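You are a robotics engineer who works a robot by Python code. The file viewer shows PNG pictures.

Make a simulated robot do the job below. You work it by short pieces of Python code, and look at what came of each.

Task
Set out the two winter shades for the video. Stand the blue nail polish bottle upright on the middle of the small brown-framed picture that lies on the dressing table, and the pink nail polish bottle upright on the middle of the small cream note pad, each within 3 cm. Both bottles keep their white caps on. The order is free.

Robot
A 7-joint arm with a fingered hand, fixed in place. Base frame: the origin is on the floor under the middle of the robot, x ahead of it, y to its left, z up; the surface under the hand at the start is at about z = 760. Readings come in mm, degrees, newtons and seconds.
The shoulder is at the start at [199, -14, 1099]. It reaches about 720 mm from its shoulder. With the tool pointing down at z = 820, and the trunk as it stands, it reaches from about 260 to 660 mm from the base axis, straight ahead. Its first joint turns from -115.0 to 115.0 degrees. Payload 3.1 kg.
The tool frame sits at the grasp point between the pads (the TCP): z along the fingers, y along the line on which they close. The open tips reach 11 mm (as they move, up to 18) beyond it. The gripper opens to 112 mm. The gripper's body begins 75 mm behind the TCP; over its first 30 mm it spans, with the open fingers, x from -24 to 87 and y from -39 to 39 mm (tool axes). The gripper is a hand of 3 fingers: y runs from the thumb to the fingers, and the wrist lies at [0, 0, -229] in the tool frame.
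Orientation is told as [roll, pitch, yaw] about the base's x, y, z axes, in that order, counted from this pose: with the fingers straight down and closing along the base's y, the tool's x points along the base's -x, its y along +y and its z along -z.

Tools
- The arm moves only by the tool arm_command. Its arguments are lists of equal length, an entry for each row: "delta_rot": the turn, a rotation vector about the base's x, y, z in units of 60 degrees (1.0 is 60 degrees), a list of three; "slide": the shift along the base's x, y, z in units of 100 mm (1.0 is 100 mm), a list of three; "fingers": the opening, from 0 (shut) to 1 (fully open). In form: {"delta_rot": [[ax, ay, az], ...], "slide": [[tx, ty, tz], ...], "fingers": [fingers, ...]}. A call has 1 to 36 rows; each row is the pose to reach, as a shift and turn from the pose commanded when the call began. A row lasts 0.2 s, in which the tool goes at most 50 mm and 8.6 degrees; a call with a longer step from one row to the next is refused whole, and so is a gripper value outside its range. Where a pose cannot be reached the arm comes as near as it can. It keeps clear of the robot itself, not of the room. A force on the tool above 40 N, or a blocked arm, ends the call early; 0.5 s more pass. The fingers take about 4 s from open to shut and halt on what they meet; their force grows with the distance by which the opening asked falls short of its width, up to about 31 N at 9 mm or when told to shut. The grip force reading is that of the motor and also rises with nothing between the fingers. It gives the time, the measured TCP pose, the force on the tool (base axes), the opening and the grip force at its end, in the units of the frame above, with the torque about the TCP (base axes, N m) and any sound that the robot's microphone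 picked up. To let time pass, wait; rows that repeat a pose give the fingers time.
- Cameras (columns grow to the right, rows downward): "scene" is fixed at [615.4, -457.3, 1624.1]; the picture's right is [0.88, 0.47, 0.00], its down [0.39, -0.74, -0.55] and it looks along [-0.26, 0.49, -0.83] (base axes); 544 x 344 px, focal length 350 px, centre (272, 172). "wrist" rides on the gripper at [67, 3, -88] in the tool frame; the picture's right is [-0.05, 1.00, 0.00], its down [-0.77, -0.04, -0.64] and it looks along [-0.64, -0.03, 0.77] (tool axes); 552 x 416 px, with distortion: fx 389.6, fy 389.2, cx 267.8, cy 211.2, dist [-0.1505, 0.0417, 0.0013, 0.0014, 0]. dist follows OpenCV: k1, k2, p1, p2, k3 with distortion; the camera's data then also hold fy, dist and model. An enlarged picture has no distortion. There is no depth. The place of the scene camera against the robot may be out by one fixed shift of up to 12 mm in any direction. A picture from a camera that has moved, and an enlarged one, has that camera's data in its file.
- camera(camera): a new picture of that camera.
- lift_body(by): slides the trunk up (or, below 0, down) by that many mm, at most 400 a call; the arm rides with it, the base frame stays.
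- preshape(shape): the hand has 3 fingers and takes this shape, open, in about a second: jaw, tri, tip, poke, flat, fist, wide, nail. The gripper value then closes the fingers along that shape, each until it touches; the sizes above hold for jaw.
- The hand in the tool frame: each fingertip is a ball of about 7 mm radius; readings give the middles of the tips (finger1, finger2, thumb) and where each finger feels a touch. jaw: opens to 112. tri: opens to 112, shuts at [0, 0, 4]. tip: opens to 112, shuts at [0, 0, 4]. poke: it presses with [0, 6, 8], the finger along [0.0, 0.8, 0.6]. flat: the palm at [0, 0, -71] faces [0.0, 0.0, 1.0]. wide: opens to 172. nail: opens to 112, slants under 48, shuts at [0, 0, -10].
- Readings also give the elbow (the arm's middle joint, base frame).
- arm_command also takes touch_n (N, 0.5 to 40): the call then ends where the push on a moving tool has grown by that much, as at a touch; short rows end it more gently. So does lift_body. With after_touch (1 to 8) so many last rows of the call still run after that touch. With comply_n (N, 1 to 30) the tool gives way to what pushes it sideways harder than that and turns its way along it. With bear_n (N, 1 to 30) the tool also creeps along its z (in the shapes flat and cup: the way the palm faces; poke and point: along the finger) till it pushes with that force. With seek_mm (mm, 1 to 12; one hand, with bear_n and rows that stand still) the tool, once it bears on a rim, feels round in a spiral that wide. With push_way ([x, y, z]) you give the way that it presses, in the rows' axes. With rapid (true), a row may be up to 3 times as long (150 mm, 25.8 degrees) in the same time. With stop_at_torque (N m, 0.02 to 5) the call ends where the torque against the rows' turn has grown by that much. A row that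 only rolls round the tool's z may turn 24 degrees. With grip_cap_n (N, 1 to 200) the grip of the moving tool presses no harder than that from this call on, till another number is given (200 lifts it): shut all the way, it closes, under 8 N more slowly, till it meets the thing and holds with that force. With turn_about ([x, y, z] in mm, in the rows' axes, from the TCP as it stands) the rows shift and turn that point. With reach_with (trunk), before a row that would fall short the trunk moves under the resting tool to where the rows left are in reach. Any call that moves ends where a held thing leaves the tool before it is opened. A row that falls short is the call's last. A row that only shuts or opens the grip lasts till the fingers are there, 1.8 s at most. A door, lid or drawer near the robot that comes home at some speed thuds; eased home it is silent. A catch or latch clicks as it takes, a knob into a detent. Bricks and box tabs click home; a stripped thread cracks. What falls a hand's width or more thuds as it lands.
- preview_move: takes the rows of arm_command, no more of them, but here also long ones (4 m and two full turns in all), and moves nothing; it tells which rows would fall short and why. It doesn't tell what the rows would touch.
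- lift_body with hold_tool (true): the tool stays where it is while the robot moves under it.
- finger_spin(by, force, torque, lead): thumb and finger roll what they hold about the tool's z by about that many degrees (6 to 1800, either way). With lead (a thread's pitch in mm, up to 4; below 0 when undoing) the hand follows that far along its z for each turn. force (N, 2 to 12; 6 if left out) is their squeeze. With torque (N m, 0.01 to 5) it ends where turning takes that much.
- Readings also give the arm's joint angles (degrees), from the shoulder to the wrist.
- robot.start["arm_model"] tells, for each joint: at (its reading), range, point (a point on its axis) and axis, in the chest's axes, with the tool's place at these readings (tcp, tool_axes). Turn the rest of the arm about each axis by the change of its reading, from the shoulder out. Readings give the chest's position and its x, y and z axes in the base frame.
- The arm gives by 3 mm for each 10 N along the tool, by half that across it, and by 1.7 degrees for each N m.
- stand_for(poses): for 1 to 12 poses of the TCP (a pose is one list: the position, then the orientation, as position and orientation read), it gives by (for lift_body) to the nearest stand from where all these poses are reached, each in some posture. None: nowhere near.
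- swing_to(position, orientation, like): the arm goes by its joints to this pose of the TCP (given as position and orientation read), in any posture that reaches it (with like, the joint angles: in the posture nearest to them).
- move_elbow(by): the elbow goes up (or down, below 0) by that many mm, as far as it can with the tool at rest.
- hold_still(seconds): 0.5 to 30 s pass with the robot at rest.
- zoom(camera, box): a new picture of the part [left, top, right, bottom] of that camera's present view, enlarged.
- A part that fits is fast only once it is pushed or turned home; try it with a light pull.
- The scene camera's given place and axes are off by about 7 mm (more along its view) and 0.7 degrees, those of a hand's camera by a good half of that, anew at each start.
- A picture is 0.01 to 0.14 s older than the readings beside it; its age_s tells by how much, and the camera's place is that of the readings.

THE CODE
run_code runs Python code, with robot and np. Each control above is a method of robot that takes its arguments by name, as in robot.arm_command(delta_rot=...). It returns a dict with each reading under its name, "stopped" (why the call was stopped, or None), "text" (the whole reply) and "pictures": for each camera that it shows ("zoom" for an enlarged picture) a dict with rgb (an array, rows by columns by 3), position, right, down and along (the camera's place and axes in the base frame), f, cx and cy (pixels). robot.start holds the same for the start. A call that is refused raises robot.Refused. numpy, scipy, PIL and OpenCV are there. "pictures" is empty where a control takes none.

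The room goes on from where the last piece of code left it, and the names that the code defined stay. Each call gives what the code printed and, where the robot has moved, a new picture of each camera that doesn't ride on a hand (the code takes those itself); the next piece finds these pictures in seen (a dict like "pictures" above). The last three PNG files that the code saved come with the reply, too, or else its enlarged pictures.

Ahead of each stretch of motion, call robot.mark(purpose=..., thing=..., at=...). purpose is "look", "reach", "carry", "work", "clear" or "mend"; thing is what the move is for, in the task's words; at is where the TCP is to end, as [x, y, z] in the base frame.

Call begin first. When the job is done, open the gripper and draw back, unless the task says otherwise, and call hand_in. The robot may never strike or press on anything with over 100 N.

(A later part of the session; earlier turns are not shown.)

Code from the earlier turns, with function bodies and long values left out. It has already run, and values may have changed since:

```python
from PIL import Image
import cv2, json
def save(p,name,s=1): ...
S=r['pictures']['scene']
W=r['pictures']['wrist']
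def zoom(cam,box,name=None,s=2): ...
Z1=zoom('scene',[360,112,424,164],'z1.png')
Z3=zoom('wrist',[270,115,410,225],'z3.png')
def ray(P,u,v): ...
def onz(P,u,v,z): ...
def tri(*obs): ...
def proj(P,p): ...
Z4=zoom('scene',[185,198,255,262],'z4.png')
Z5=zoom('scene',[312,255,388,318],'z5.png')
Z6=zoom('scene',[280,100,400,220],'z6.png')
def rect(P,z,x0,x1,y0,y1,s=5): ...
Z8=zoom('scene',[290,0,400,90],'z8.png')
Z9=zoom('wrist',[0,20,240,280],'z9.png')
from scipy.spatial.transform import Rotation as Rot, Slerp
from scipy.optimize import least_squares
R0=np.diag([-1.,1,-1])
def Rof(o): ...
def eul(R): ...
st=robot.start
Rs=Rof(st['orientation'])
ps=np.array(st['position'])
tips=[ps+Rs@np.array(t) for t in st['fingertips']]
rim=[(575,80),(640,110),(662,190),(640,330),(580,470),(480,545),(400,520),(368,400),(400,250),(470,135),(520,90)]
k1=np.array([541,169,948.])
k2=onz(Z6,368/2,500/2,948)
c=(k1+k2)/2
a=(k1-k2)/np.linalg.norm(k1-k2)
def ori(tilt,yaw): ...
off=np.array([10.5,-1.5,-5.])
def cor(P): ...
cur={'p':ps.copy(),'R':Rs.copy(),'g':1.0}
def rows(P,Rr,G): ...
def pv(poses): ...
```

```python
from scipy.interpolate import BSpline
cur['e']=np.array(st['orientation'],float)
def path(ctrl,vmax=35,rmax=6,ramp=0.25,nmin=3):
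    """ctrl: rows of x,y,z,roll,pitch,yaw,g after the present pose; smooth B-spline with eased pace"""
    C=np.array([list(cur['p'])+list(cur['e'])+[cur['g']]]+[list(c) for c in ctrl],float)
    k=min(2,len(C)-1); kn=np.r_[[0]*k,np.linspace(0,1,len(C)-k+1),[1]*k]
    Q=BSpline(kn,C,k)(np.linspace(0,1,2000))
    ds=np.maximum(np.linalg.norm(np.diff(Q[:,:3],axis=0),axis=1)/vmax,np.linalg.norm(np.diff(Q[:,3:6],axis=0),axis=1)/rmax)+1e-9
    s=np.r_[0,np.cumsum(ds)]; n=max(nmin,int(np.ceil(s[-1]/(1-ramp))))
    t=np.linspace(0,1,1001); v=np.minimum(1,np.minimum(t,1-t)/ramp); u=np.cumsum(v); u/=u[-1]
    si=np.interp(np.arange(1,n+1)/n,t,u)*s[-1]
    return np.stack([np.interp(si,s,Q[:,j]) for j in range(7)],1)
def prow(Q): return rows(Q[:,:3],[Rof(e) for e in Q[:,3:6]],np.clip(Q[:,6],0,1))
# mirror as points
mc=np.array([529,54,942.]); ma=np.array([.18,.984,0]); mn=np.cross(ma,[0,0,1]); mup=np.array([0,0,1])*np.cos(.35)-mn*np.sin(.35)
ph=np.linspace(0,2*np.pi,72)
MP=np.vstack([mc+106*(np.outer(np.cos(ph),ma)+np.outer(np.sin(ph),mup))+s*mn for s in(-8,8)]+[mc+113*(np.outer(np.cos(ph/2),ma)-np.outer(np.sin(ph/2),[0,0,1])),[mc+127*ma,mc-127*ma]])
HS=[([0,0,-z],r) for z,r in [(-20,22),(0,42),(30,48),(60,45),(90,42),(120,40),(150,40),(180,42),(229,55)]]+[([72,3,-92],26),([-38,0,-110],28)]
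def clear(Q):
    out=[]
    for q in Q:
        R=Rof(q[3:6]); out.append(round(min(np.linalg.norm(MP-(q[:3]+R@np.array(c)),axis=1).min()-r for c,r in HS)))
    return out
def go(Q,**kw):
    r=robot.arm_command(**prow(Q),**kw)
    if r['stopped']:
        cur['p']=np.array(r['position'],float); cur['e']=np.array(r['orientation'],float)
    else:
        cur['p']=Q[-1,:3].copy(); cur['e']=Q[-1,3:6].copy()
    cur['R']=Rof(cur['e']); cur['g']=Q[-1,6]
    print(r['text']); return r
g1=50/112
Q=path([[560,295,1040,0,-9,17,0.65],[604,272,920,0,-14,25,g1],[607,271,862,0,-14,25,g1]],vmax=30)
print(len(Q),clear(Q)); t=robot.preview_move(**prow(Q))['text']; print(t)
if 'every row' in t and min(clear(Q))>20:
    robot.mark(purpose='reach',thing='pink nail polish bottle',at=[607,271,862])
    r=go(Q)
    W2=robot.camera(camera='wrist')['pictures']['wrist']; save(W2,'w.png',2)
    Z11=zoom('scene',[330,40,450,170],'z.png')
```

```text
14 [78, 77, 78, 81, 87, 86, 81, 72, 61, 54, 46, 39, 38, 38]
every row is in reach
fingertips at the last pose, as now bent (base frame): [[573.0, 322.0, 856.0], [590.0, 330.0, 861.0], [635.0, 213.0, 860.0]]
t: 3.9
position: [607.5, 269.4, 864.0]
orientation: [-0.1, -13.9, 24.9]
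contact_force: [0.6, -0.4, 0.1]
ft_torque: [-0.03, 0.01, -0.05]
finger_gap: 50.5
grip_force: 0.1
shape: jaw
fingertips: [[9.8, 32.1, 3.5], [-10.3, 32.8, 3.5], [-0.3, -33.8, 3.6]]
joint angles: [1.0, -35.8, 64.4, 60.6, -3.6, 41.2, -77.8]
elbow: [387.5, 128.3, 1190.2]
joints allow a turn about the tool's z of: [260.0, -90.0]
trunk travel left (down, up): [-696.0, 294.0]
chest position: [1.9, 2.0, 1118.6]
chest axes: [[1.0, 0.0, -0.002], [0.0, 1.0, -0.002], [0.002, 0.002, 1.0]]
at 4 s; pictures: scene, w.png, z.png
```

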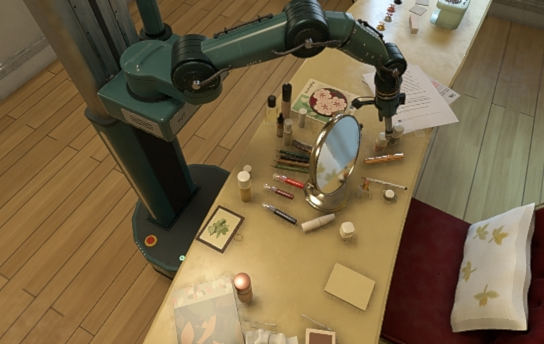

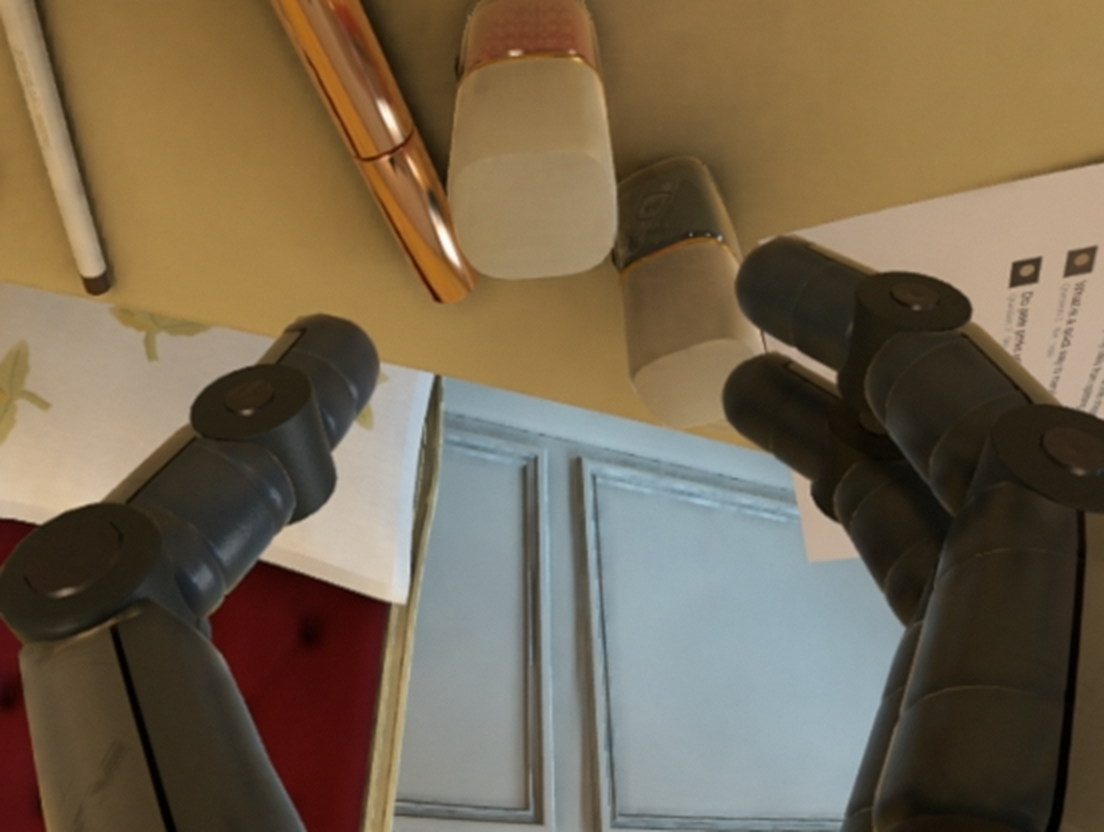

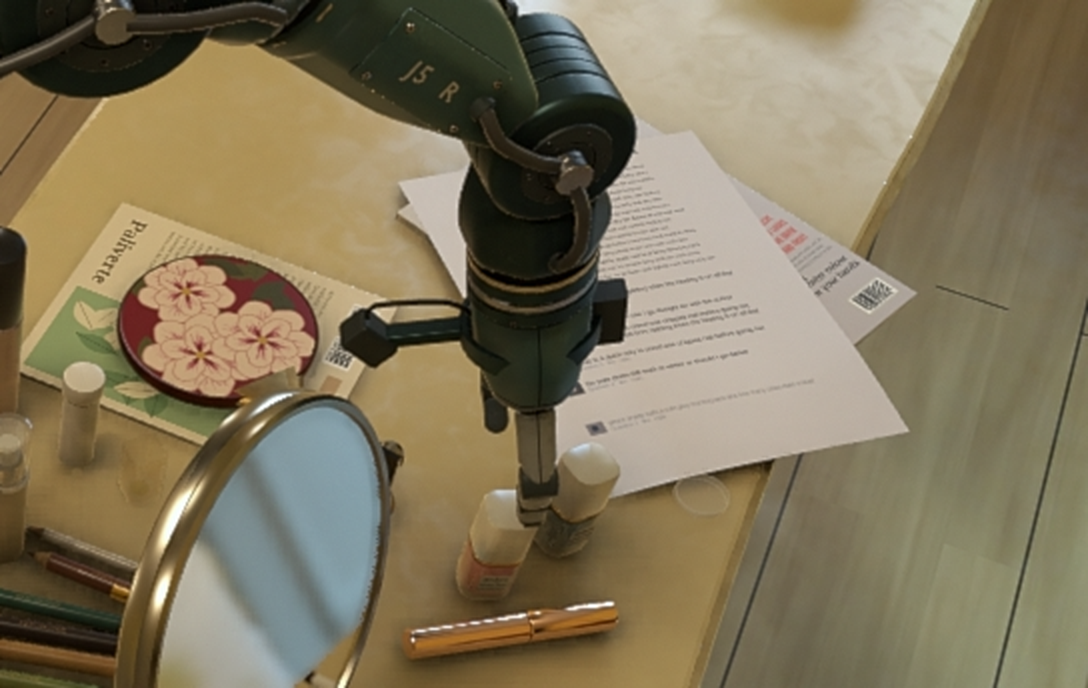

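```python
Z12=zoom('wrist',[150,0,430,220])
def tipsb(r): return [np.array(r['position'])+Rof(r['orientation'])@np.array(t) for t in r['fingertips']]
print([ (proj(W2,t)*2).round() for t in tipsb(r)])
print('pink top',tri((cor(Z1),436/2,320/2),(Z3,383/2,492/2),(W2,533/2,215/2)), tri((Z3,383/2,492/2),(W2,533/2,215/2)),tri((cor(Z1),436/2,320/2),(W2,533/2,215/2)))
print('pencil end',tri((cor(Z6),928/2,508/2),(W,474/2,457/2),(W2,98/2,287/2)),tri((W,474/2,457/2),(W2,98/2,287/2)))
print('mascara ring',tri((cor(Z1),480/2,614/2),(Z3,180/2,467/2),(W2,386/2,143/2)))
print('mascara end',tri((cor(Z1),694/2,585/2),(Z3,367/2,660/2),(W2,454/2,290/2)))
print('mascara end2',tri((cor(Z1),172/2,655/2),(Z9,878/2,393/2)))
def sq(c,w,yaw,z,n=4.0):
    a=np.linspace(0,2*np.pi,80); x=np.sign(np.cos(a))*abs(np.cos(a))**(2/n)*w/2; y=np.sign(np.sin(a))*abs(np.sin(a))**(2/n)*w/2
    cs,sn=np.cos(np.radians(yaw)),np.sin(np.radians(yaw))
    return np.stack([c[0]+cs*x-sn*y,c[1]+sn*x+cs*y,np.full(80,z)],1)
def ov(P,curves,name,s=2):
    im=cv2.resize(np.asarray(P['rgb']).astype(np.uint8),None,fx=s,fy=s,interpolation=cv2.INTER_CUBIC)
    for c in curves: cv2.polylines(im,[(proj(P,c)*s).round().astype(np.int32)],False,(0,255,0),1,cv2.LINE_AA)
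    Image.fromarray(im).save(name)
cv=[]
for c,yw in(((609.8,272.3),25),((639.5,325.7),48)):
    cv+=[sq(c,28,yw,821.5),sq(c,30,yw,790),sq(c,31,yw,757)]
ov(Z12,cv,'a.png'); ov(cor(Z1),cv,'b.png'); ov(Z3,cv,'c.png')
```

```text
[array([[766., 316.]]), array([[753., 426.]]), array([[317., 390.]])]
pink top (array([609.6, 271.1, 821.8]), [0.9, 1.2, 1.9]) (array([621.8, 274.5, 804.2]), [0.2, 0.2]) (array([609.2, 269.8, 822.9]), [1.3, 1.3])
pencil end (array([726.4, 172.4, 761.7]), [0.4, 1.8, 2.0]) (array([719.1, 174.1, 768.7]), [1.7, 1.7])
mascara ring (array([643.7, 245.6, 764.4]), [0.9, 1.3, 2.0])
mascara end (array([684.8, 276.8, 764.4]), [0.3, 1.3, 1.5])
mascara end2 (array([586.2, 203. , 764.2]), [0.1, 0.1])
at 4 s; pictures: a.png, b.png, c.png
```

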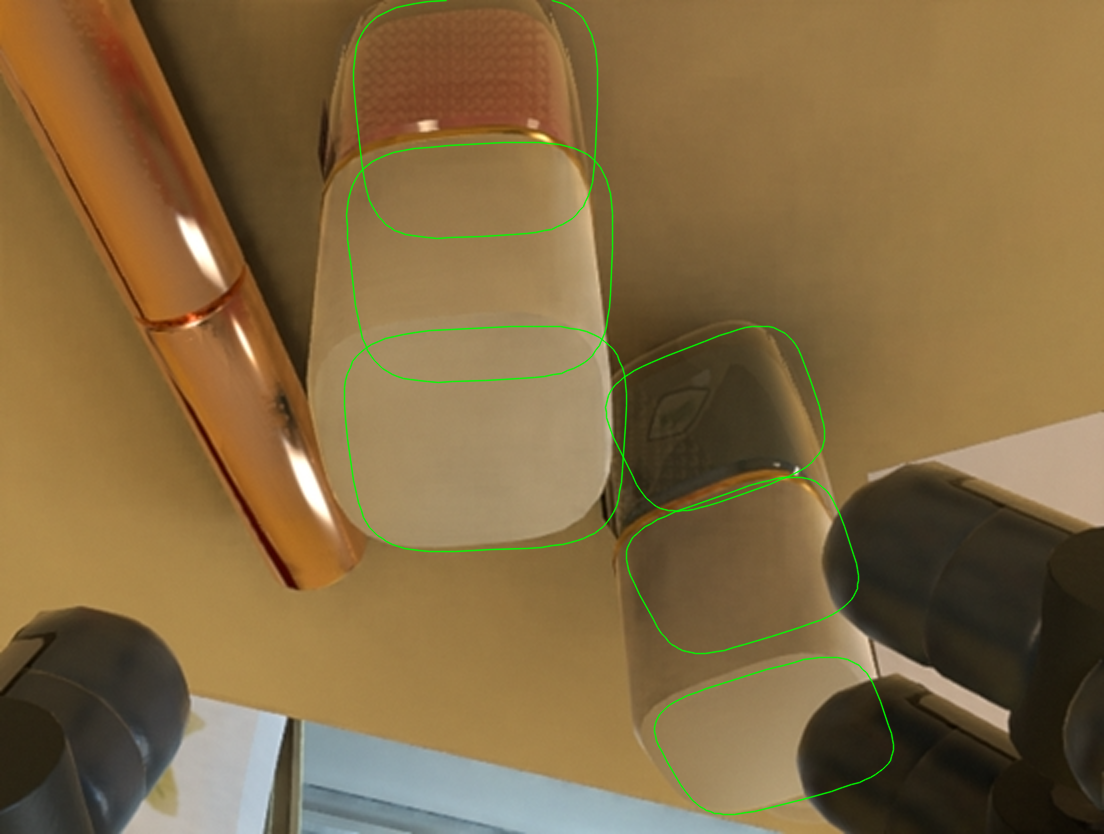

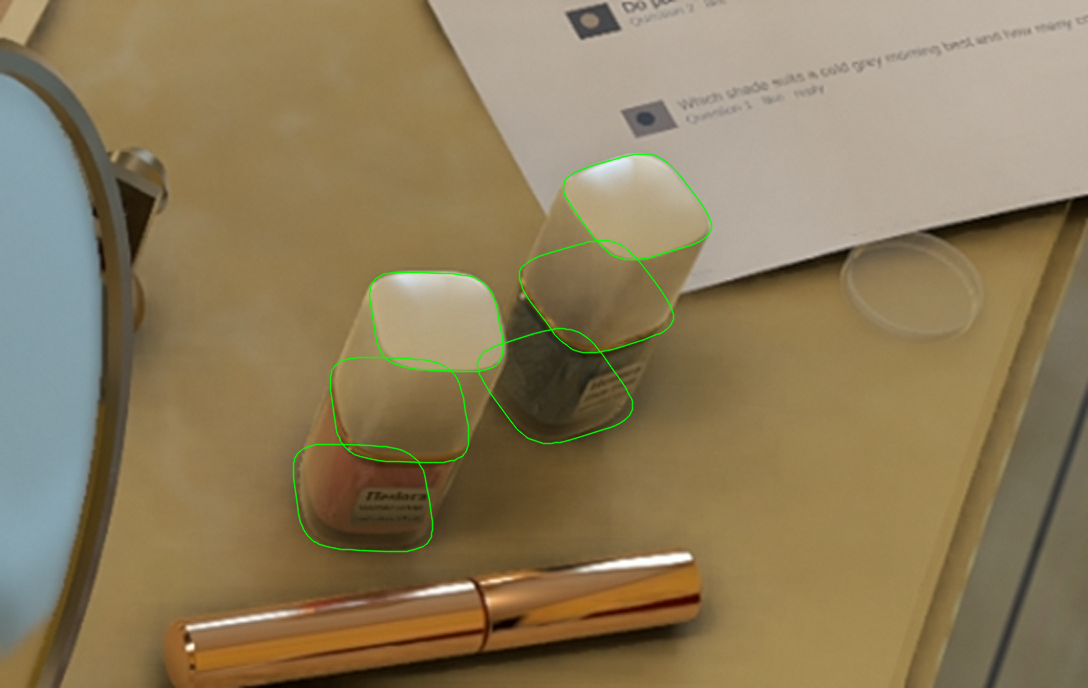

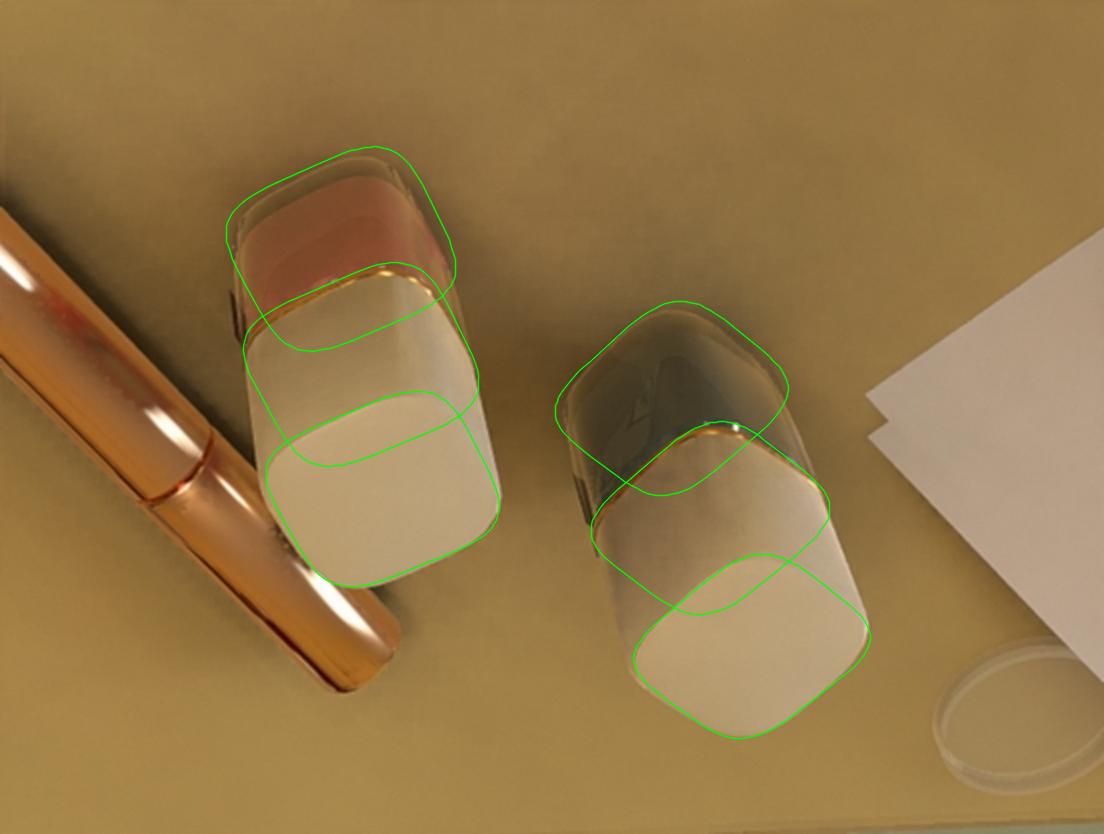

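```python
r2=r
T0=tips; T2=tipsb(r2)
def adj(P,x):
    Q=dict(P); A=np.stack([P['right'],P['down'],P['along']],1)
    sc=np.linalg.norm(np.array(P['position'])-S['position'])<1
    v=x[:6] if sc else x[6:12]
    Q['position']=np.array(P['position'])+A@v[:3]
    B=A@Rot.from_rotvec(v[3:],degrees=True).as_matrix()
    Q['right'],Q['down'],Q['along']=B.T; return Q
known=[(Z8,553,372,T0[0],1.5),(Z8,607,389,T0[1],1.5),(Z8,430,619,T0[2],1.5),
       (Z12,908,556,T2[0],.7),(Z12,877,757,T2[1],.7),(Z12,105,700,T2[2],.7)]
pts={'pink':[(Z1,436,320),(Z3,383,492),(Z12,460,427)],
     'blue':[(Z1,636,207),(Z3,751,648),(Z12,762,735)],
     'pend':[(Z6,928,508),(Z9,837,665),(W2,98,287)],
     'ptip':[(Z6,668,446),(Z9,742,422)],
     'mring':[(Z1,480,614),(Z3,180,467),(Z12,194,293)],
     'mend':[(Z1,694,585),(Z3,367,660),(Z12,324,570)],
     'paper':[(Z3,866,395),(Z12,868,474)],
     'knob':[(Z1,140,172),(Z9,692,615)],
     'red':[(Z6,337,495),(Z9,320,60)]}
def perp(P,u,v,p):
    o,d=ray(P,u/2,v/2); return np.cross(p-o,d)
def BA():
    names=list(pts); p0=np.concatenate([tri(*[(P,u/2,v/2) for P,u,v in pts[n]])[0] for n in names])
    def f(x):
        e=[x[:3]/8,x[3:6]/.6,x[6:9]/3,x[9:12]/.35]
        for P,u,v,p,s in known: e.append(perp(adj(P,x),u,v,p)/s)
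        for i,n in enumerate(names):
            for P,u,v in pts[n]: e.append(perp(adj(P,x),u,v,x[12+3*i:15+3*i])/1.0)
        return np.concatenate(e)
    s=least_squares(f,np.r_[np.zeros(12),p0],diff_step=None,x_scale=1.0)
    sd=np.sqrt(np.diag(np.linalg.inv(s.jac.T@s.jac)))
    print(s.x[:12].round(2),s.cost)
    for i,n in enumerate(names): print(n,s.x[12+3*i:15+3*i].round(1),sd[12+3*i:15+3*i].round(1))
    return s.x[:12]
X=BA()
def ball(P,c,r):
    d=c-P['position']; d/=np.linalg.norm(d); a=np.cross(d,[0,0,1]); a/=np.linalg.norm(a); b=np.cross(d,a)
    return c+r*(np.outer(np.cos(ph),a)+np.outer(np.sin(ph),b))
A=adj(Z12,X); ov(A,[ball(A,t,7.3) for t in T2],'a.png')
Z13=zoom('scene',[365,105,420,155])
A=adj(Z13,X); ov(A,[ball(A,t,7.3) for t in T2],'b.png')
```

```text
[ 1.84  2.69  4.54 -0.26  0.45  0.08 -1.55  3.96  0.44 -0.11 -0.31 -0.07] 6.949710063870339
pink [610.7 267.6 827.2] [1.7 1.1 2.4]
blue [640.5 320.6 826.9] [1.9 1.5 2.2]
pend [726.7 169.5 766.7] [2.4 1.2 2.4]
ptip [600.7 145.3 764.9] [1.9 1.3 2.9]
mring [645.1 242.4 769.9] [2.  1.1 2.7]
mend [685.9 273.3 770.3] [2.3 1.3 2.7]
paper [642.  351.5 761.8] [3.1 2.7 4.7]
knob [549.8 166.6 946.2] [1.3 1.1 1.7]
red [465.9  37.  771.9] [1.6 1.7 3.2]
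at 4 s; pictures: a.png, b.png
```

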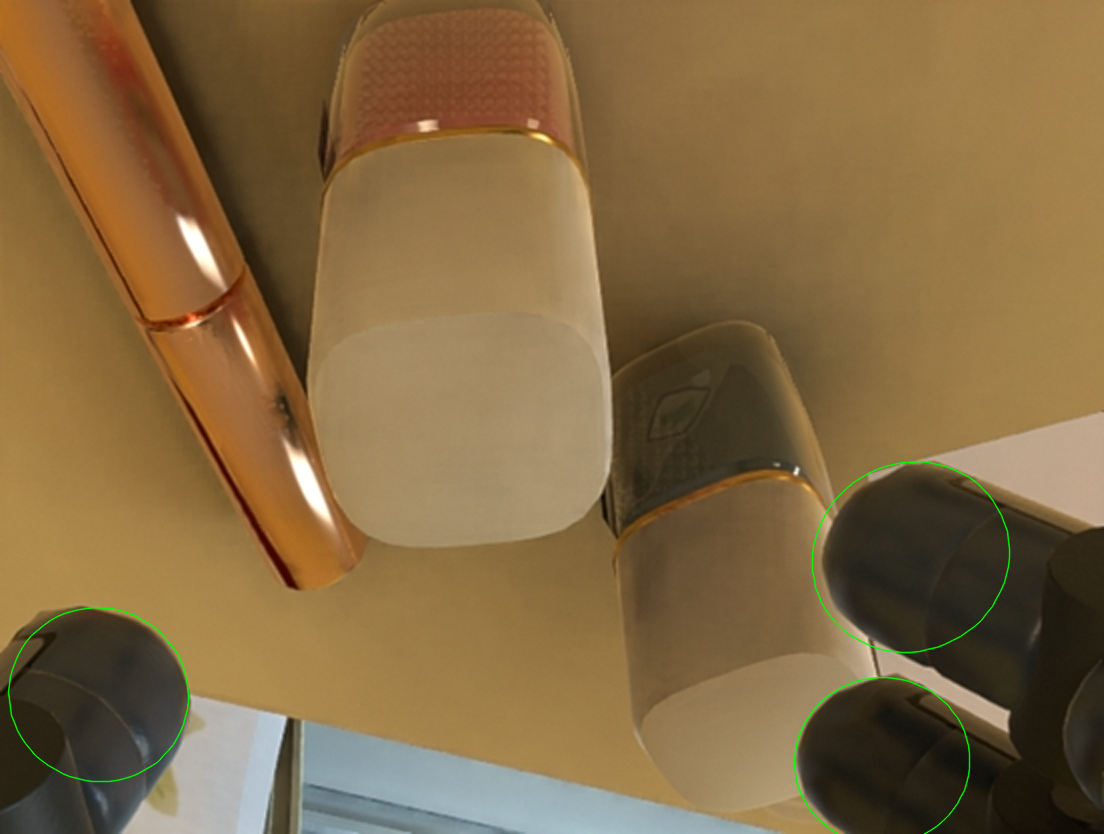

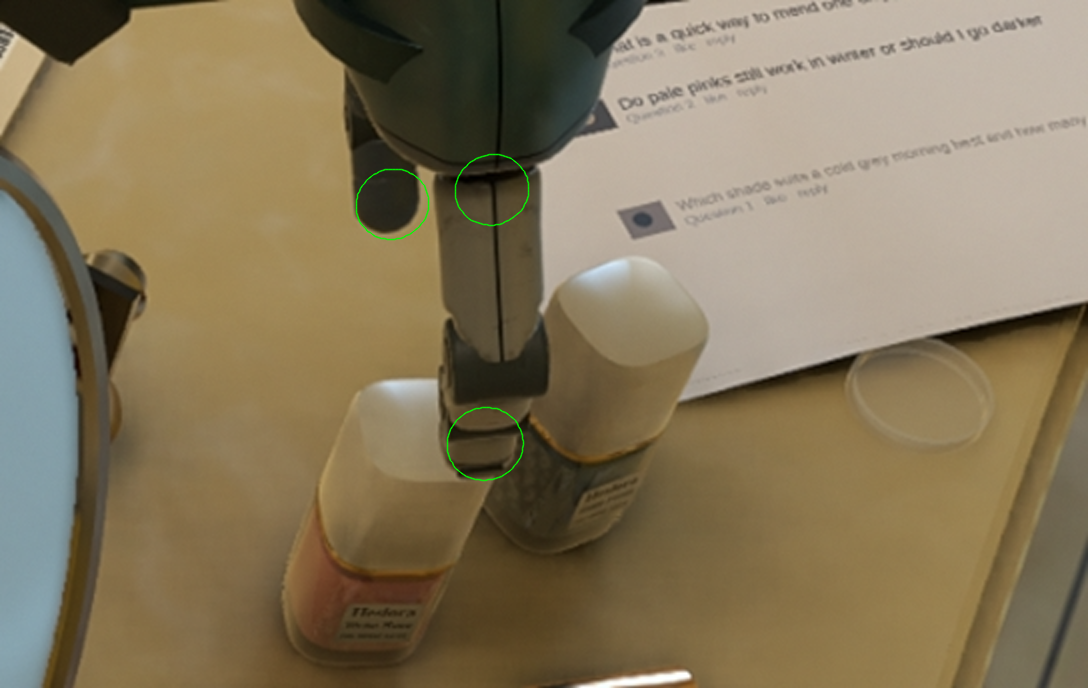

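```python
robot.mark(purpose='reach',thing='pink nail polish bottle',at=[609.6,267.8,786])
Q=path([[609.2,269.3,835,0,-14,26,47/112],[609.2,269.3,784.5,0,-14,26,44/112]],vmax=14)
print(len(Q),clear(Q))
r3=go(Q)
W3=robot.camera(camera='wrist')['pictures']['wrist']
T3=tipsb(r3); print(np.round(T3,1))
cv=[sq((610.7,267.6),28,26,827),sq((610.7,267.6),29,26,795),sq((610.7,267.6),29,26,763)]
A=adj(W3,X); ov(A,cv+[ball(A,t,7.3) for t in T3],'a.png')
Z14=zoom('scene',[358,112,418,166],'b.png')
```

```text
8 [38, 39, 43, 43, 40, 37, 34, 34]
t: 6.0
position: [609.2, 268.4, 787.3]
orientation: [0.1, -14.2, 26.0]
contact_force: [-0.2, 1.1, 0.1]
ft_torque: [-0.02, -0.03, -0.03]
finger_gap: 45.1
grip_force: 0.0
shape: jaw
fingertips: [[9.8, 29.1, 4.4], [-10.5, 28.6, 3.9], [0.0, -30.4, 3.9]]
joint angles: [-2.0, -31.5, 77.6, 54.3, -3.3, 33.9, -80.0]
elbow: [397.9, 136.4, 1135.9]
joints allow a turn about the tool's z of: [270.0, -90.0]
trunk travel left (down, up): [-696.0, 294.0]
chest position: [2.0, 2.2, 1118.6]
chest axes: [[1.0, 0.0, -0.0021], [0.0, 1.0, -0.0021], [0.0021, 0.0021, 1.0]]
[[588.9 290.9 780.7]
 [606.7 299.  786.1]
 [623.4 241.5 783.5]]
at 6 s; pictures: scene, a.png, b.png
```

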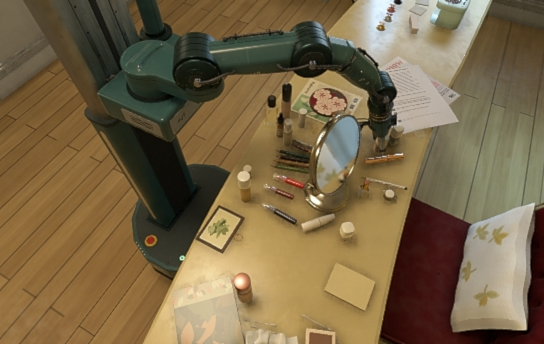

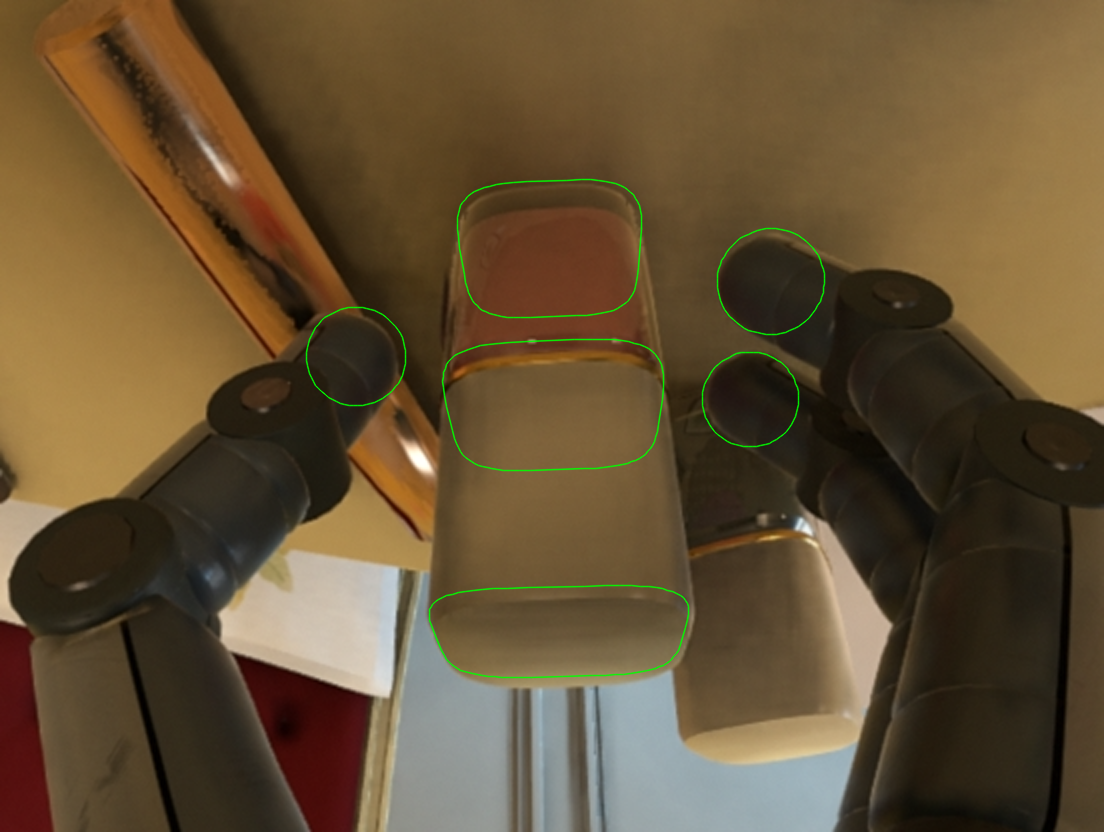

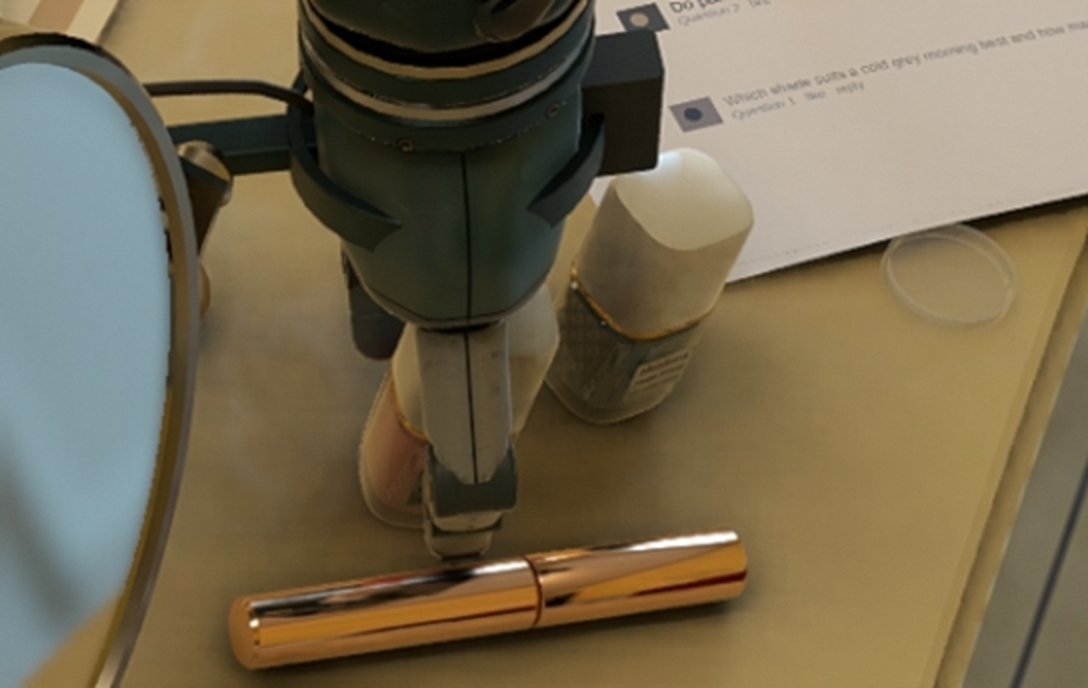

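```python
def grip(g,n=1,**kw):
    return go(np.array([list(cur['p'])+list(cur['e'])+[g]]*n),**kw)
r4=grip(0,2,grip_cap_n=12)
W4=robot.camera(camera='wrist')['pictures']['wrist']
T4=tipsb(r4); print(np.round(T4,1))
A=adj(W4,X); ov(A,cv,'a.png')
Z15=zoom('scene',[358,112,418,166],'b.png')
print('frame',np.mean([onz(adj(Z4,X),u/2,v/2,769) for u,v in [(531,72),(811,209),(573,594),(279,438)]],0))
print('pad',np.mean([onz(adj(Z5,X),u/2,v/2,771) for u,v in [(392,81),(822,290),(709,610),(263,382)]],0))
```

```text
t: 7.7
position: [608.7, 268.7, 787.0]
orientation: [0.0, -14.2, 26.0]
contact_force: [0.5, 0.2, -0.7]
mean force: [0.08, -0.16, 0.12]
ft_torque: [0.0, 0.01, -0.02]
finger_gap: 24.0
grip_force: 12.4
shape: jaw
fingertips: [[9.6, 18.2, 3.4], [-10.3, 18.8, 4.0], [0.1, -19.2, 3.2]]
touch: [[8.1, 14.0, 4.1], [-8.8, 15.0, 4.0], [-0.2, -13.9, 2.5]]
joint angles: [-2.0, -31.6, 77.6, 54.4, -3.4, 33.8, -79.9]
elbow: [397.9, 136.4, 1135.9]
joints allow a turn about the tool's z of: [270.0, -90.0]
trunk travel left (down, up): [-696.0, 294.0]
chest position: [2.0, 2.2, 1118.6]
chest axes: [[1.0, 0.0, -0.0021], [0.0, 1.0, -0.0022], [0.0021, 0.0022, 1.0]]
[[593.1 281.3 781.3]
 [610.3 290.4 785.6]
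 [617.7 251.7 783.9]]
frame [ 325.31008429 -178.98446061  769.        ]
pad [ 679.65695345 -162.66964758  771.        ]
at 8 s; pictures: scene, a.png, b.png
```

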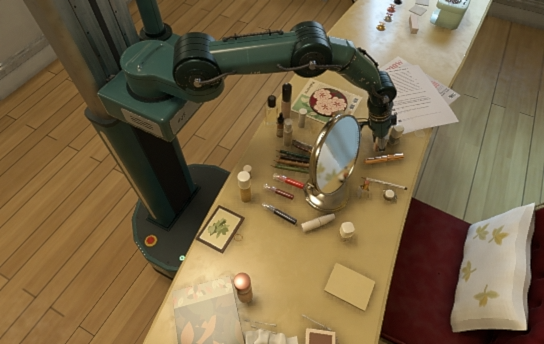

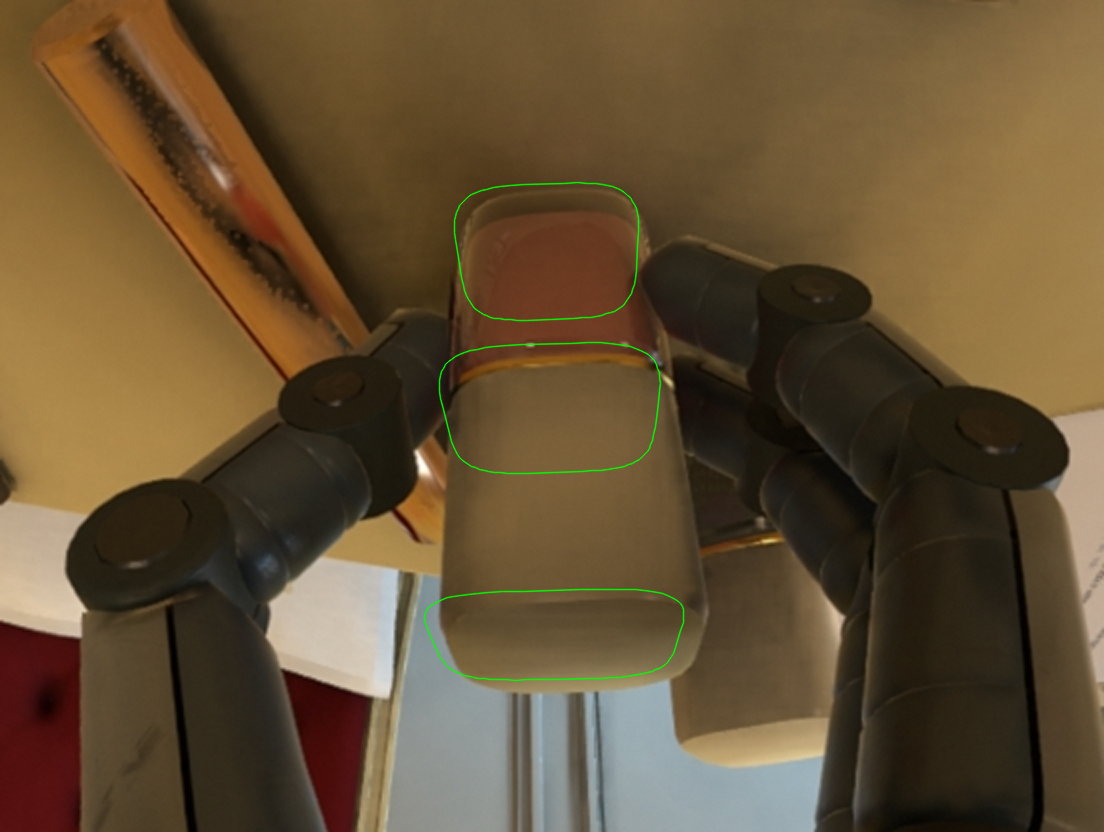

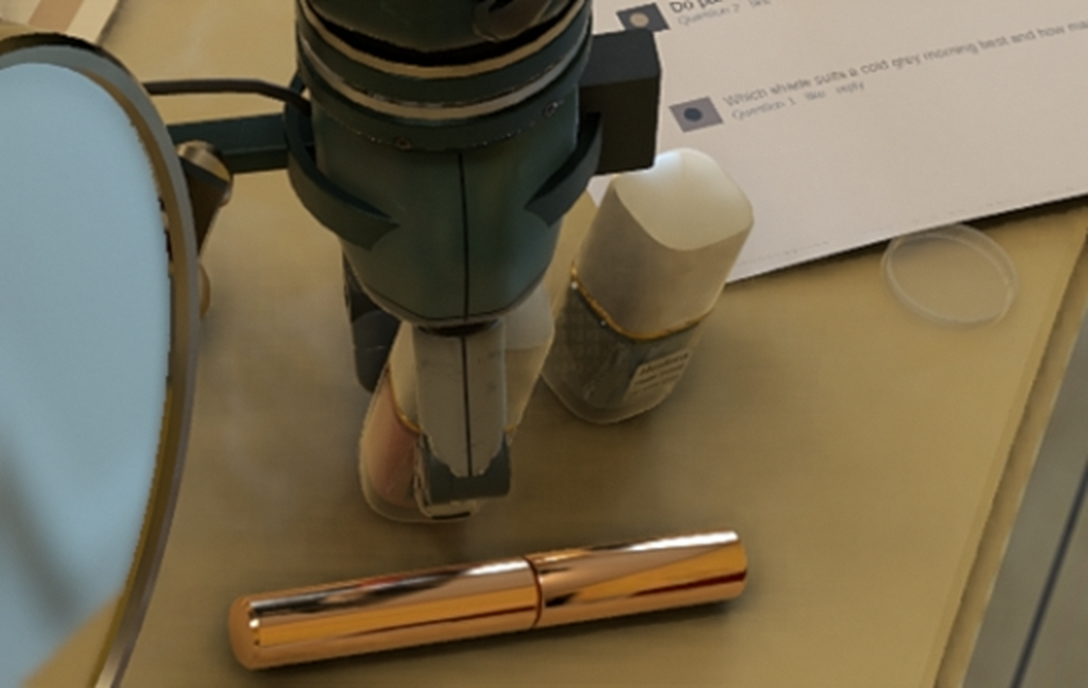

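```python
MP=MP+np.array([1,-2,4])
Q=path([[609,272,880,0,-14,26,0],[592,268,1110,0,-14,22,0],[585,50,1125,0,-14,3,0],[612,-172,1105,0,-14,-13,0],[672,-165,920,0,-14,-15,0],[678.5,-162.5,825,0,-14,-15,0]],vmax=40,ramp=.2)
print(len(Q),clear(Q)); t=robot.preview_move(**prow(Q))['text']; print(t)
if 'every row' in t and min(clear(Q))>25 and len(Q)<=36:
    robot.mark(purpose='carry',thing='pink nail polish bottle',at=[678.5,-162.5,795])
    r5=go(Q)
    W5=robot.camera(camera='wrist')['pictures']['wrist']; save(W5,'w.png',2)
    Z16=zoom('scene',[305,225,405,320],'z.png')
```

```text
31 [35, 38, 42, 46, 38, 44, 56, 68, 83, 99, 100, 92, 80, 72, 70, 74, 82, 94, 108, 124, 137, 140, 123, 105, 88, 77, 75, 78, 78, 78, 79]
every row is in reach
fingertips at the last pose, as now bent (base frame): [[675.0, -144.0, 820.0], [694.0, -148.0, 825.0], [674.0, -182.0, 824.0]]
t: 14.4
position: [680.3, -165.8, 827.0]
orientation: [0.2, -14.1, -15.1]
contact_force: [0.4, 0.0, -1.3]
ft_torque: [0.05, 0.01, -0.02]
finger_gap: 23.6
grip_force: 12.2
shape: jaw
fingertips: [[9.6, 18.2, 3.4], [-10.3, 18.8, 4.0], [0.1, -19.2, 3.2]]
touch: [[7.6, 13.5, 3.2], [-7.7, 13.7, 3.2], [0.3, -13.7, 2.9]]
joint angles: [23.9, -11.5, 75.6, 47.3, -0.6, 42.9, -87.0]
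elbow: [420.7, -103.5, 1146.2]
joints allow a turn about the tool's z of: [270.0, -90.0]
trunk travel left (down, up): [-696.0, 294.0]
chest position: [2.2, -1.2, 1119.0]
chest axes: [[1.0, 0.0, -0.0023], [0.0, 1.0, -0.0001], [0.0023, 0.0001, 1.0]]
at 14 s; pictures: scene, w.png, z.png
```

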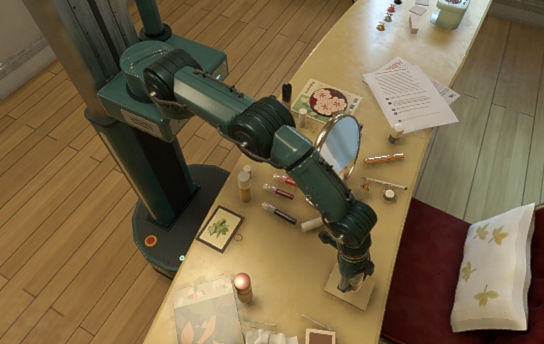

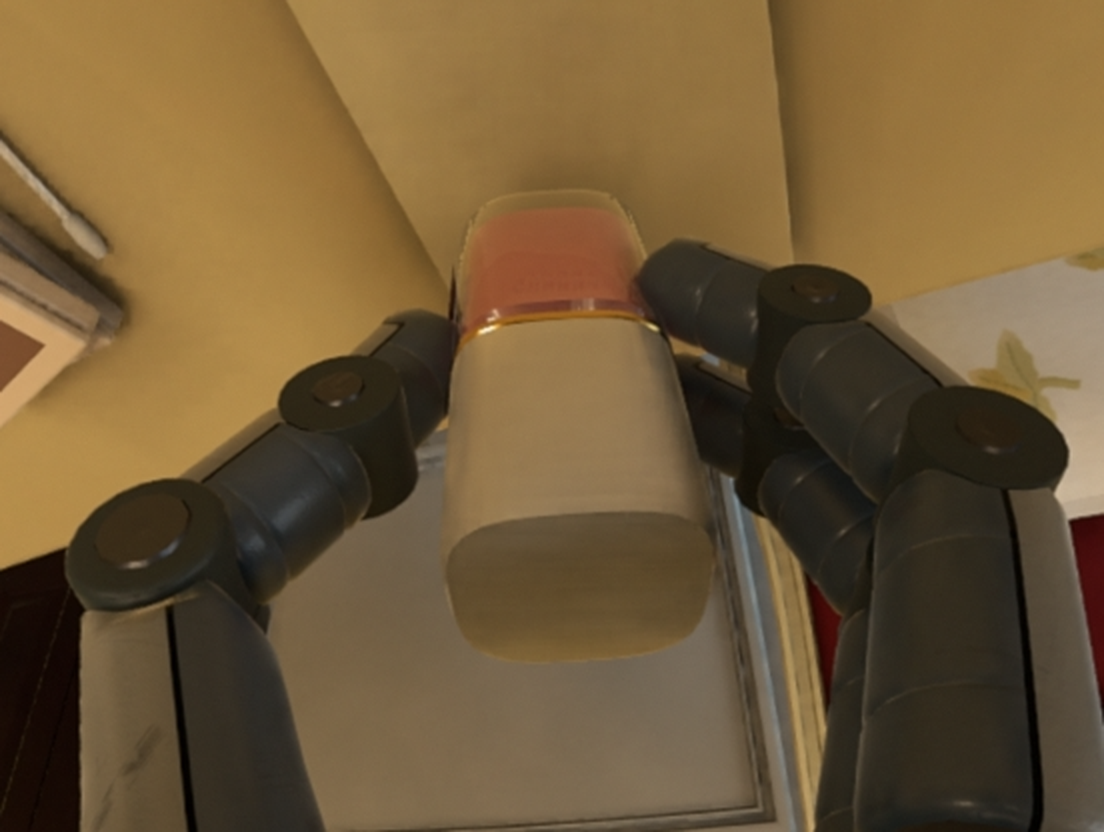

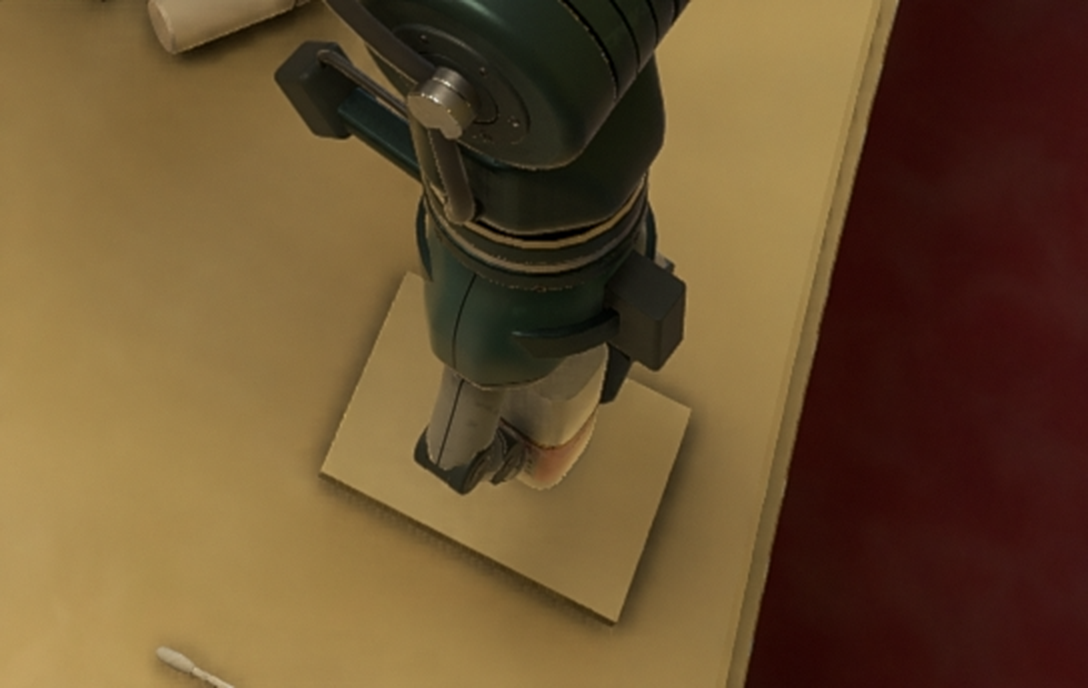

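```python
Z17=zoom('wrist',[140,70,440,350],'z.png')
def inhand(r,c,ax,ay,az=0,hs=((42.5,28),(12.5,28.5),(-21,27))):
    R=Rof(r['orientation']); p=np.array(r['position'])
    B=Rot.from_euler('xyz',[ax,ay,az],degrees=True).as_matrix()
    return [p+(R@(np.array(c)[:,None]+B@sq((0,0),w,0,-h,3.5).T)).T for h,w in hs]
ims=[]
for P,rr,ay in ((W4,r4,14),(W5,r5,0),(W5,r5,3)):
    ov(adj(P,X),inhand(rr,[0,0.5,3.5],1.5,ay,-1),'t.png',3); ims.append(np.array(Image.open('t.png'))[230:1050,600:1130])
Image.fromarray(np.hstack(ims)).save('a.png')
Z18=zoom('scene',[335,260,375,300]); ov(adj(Z18,X),inhand(r5,[0,0.5,3.5],1.5,2,-1),'b.png')
import os; os.remove('t.png')
for tl in (0,2,4,6,8,10,12):
    print(tl,pv([[678.5,-162.5,795]+ori(tl,-15)]).split('\n')[0], robot.stand_for(poses=[[679,-163,795]+ori(tl,-15)])['text'])
```

```text
0 would fall short: row 1 (row 1: the arm can't take that pose from this posture; short by 21.0 mm and 10.0 degrees; no clear posture reaches the last pose from here; it does with the tool turned by [-4.0, -14.0, 0.0] degrees about the base axes; with reach_with the robot looks for a place from which the rows are in reach) by: None
2 would fall short: row 1 (row 1: the arm can't take that pose from this posture; short by 19.0 mm and 8.0 degrees; no clear posture reaches the last pose from here; it does with the tool turned by [-4.0, -14.0, 0.0] degrees about the base axes; with reach_with the robot looks for a place from which the rows are in reach) by: None
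4 would fall short: row 1 (row 1: the arm can't take that pose from this posture; short by 17.0 mm and 6.0 degrees; no clear posture reaches the last pose from here; it does with the tool turned by [7.0, -13.0, 1.0] degrees about the base axes; with reach_with the robot looks for a place from which the rows are in reach) by: None
6 would fall short: row 1 (row 1: the arm can't take that pose from this posture; short by 14.0 mm and 4.0 degrees; no clear posture reaches the last pose from here; it does with the tool turned by [7.0, -13.0, 1.0] degrees about the base axes; with reach_with the robot looks for a place from which the rows are in reach) by: None
8 would fall short: row 1 (row 1: the arm can't take that pose from this posture; short by 9.0 mm and 2.0 degrees; the last pose is in reach with the trunk moved by -50.0 mm; with reach_with the robot looks for a place from which the rows are in reach) by: None
10 every row is in reach by: None
12 every row is in reach by: -100.0
at 14 s; pictures: scene, z.png, a.png, b.png
```

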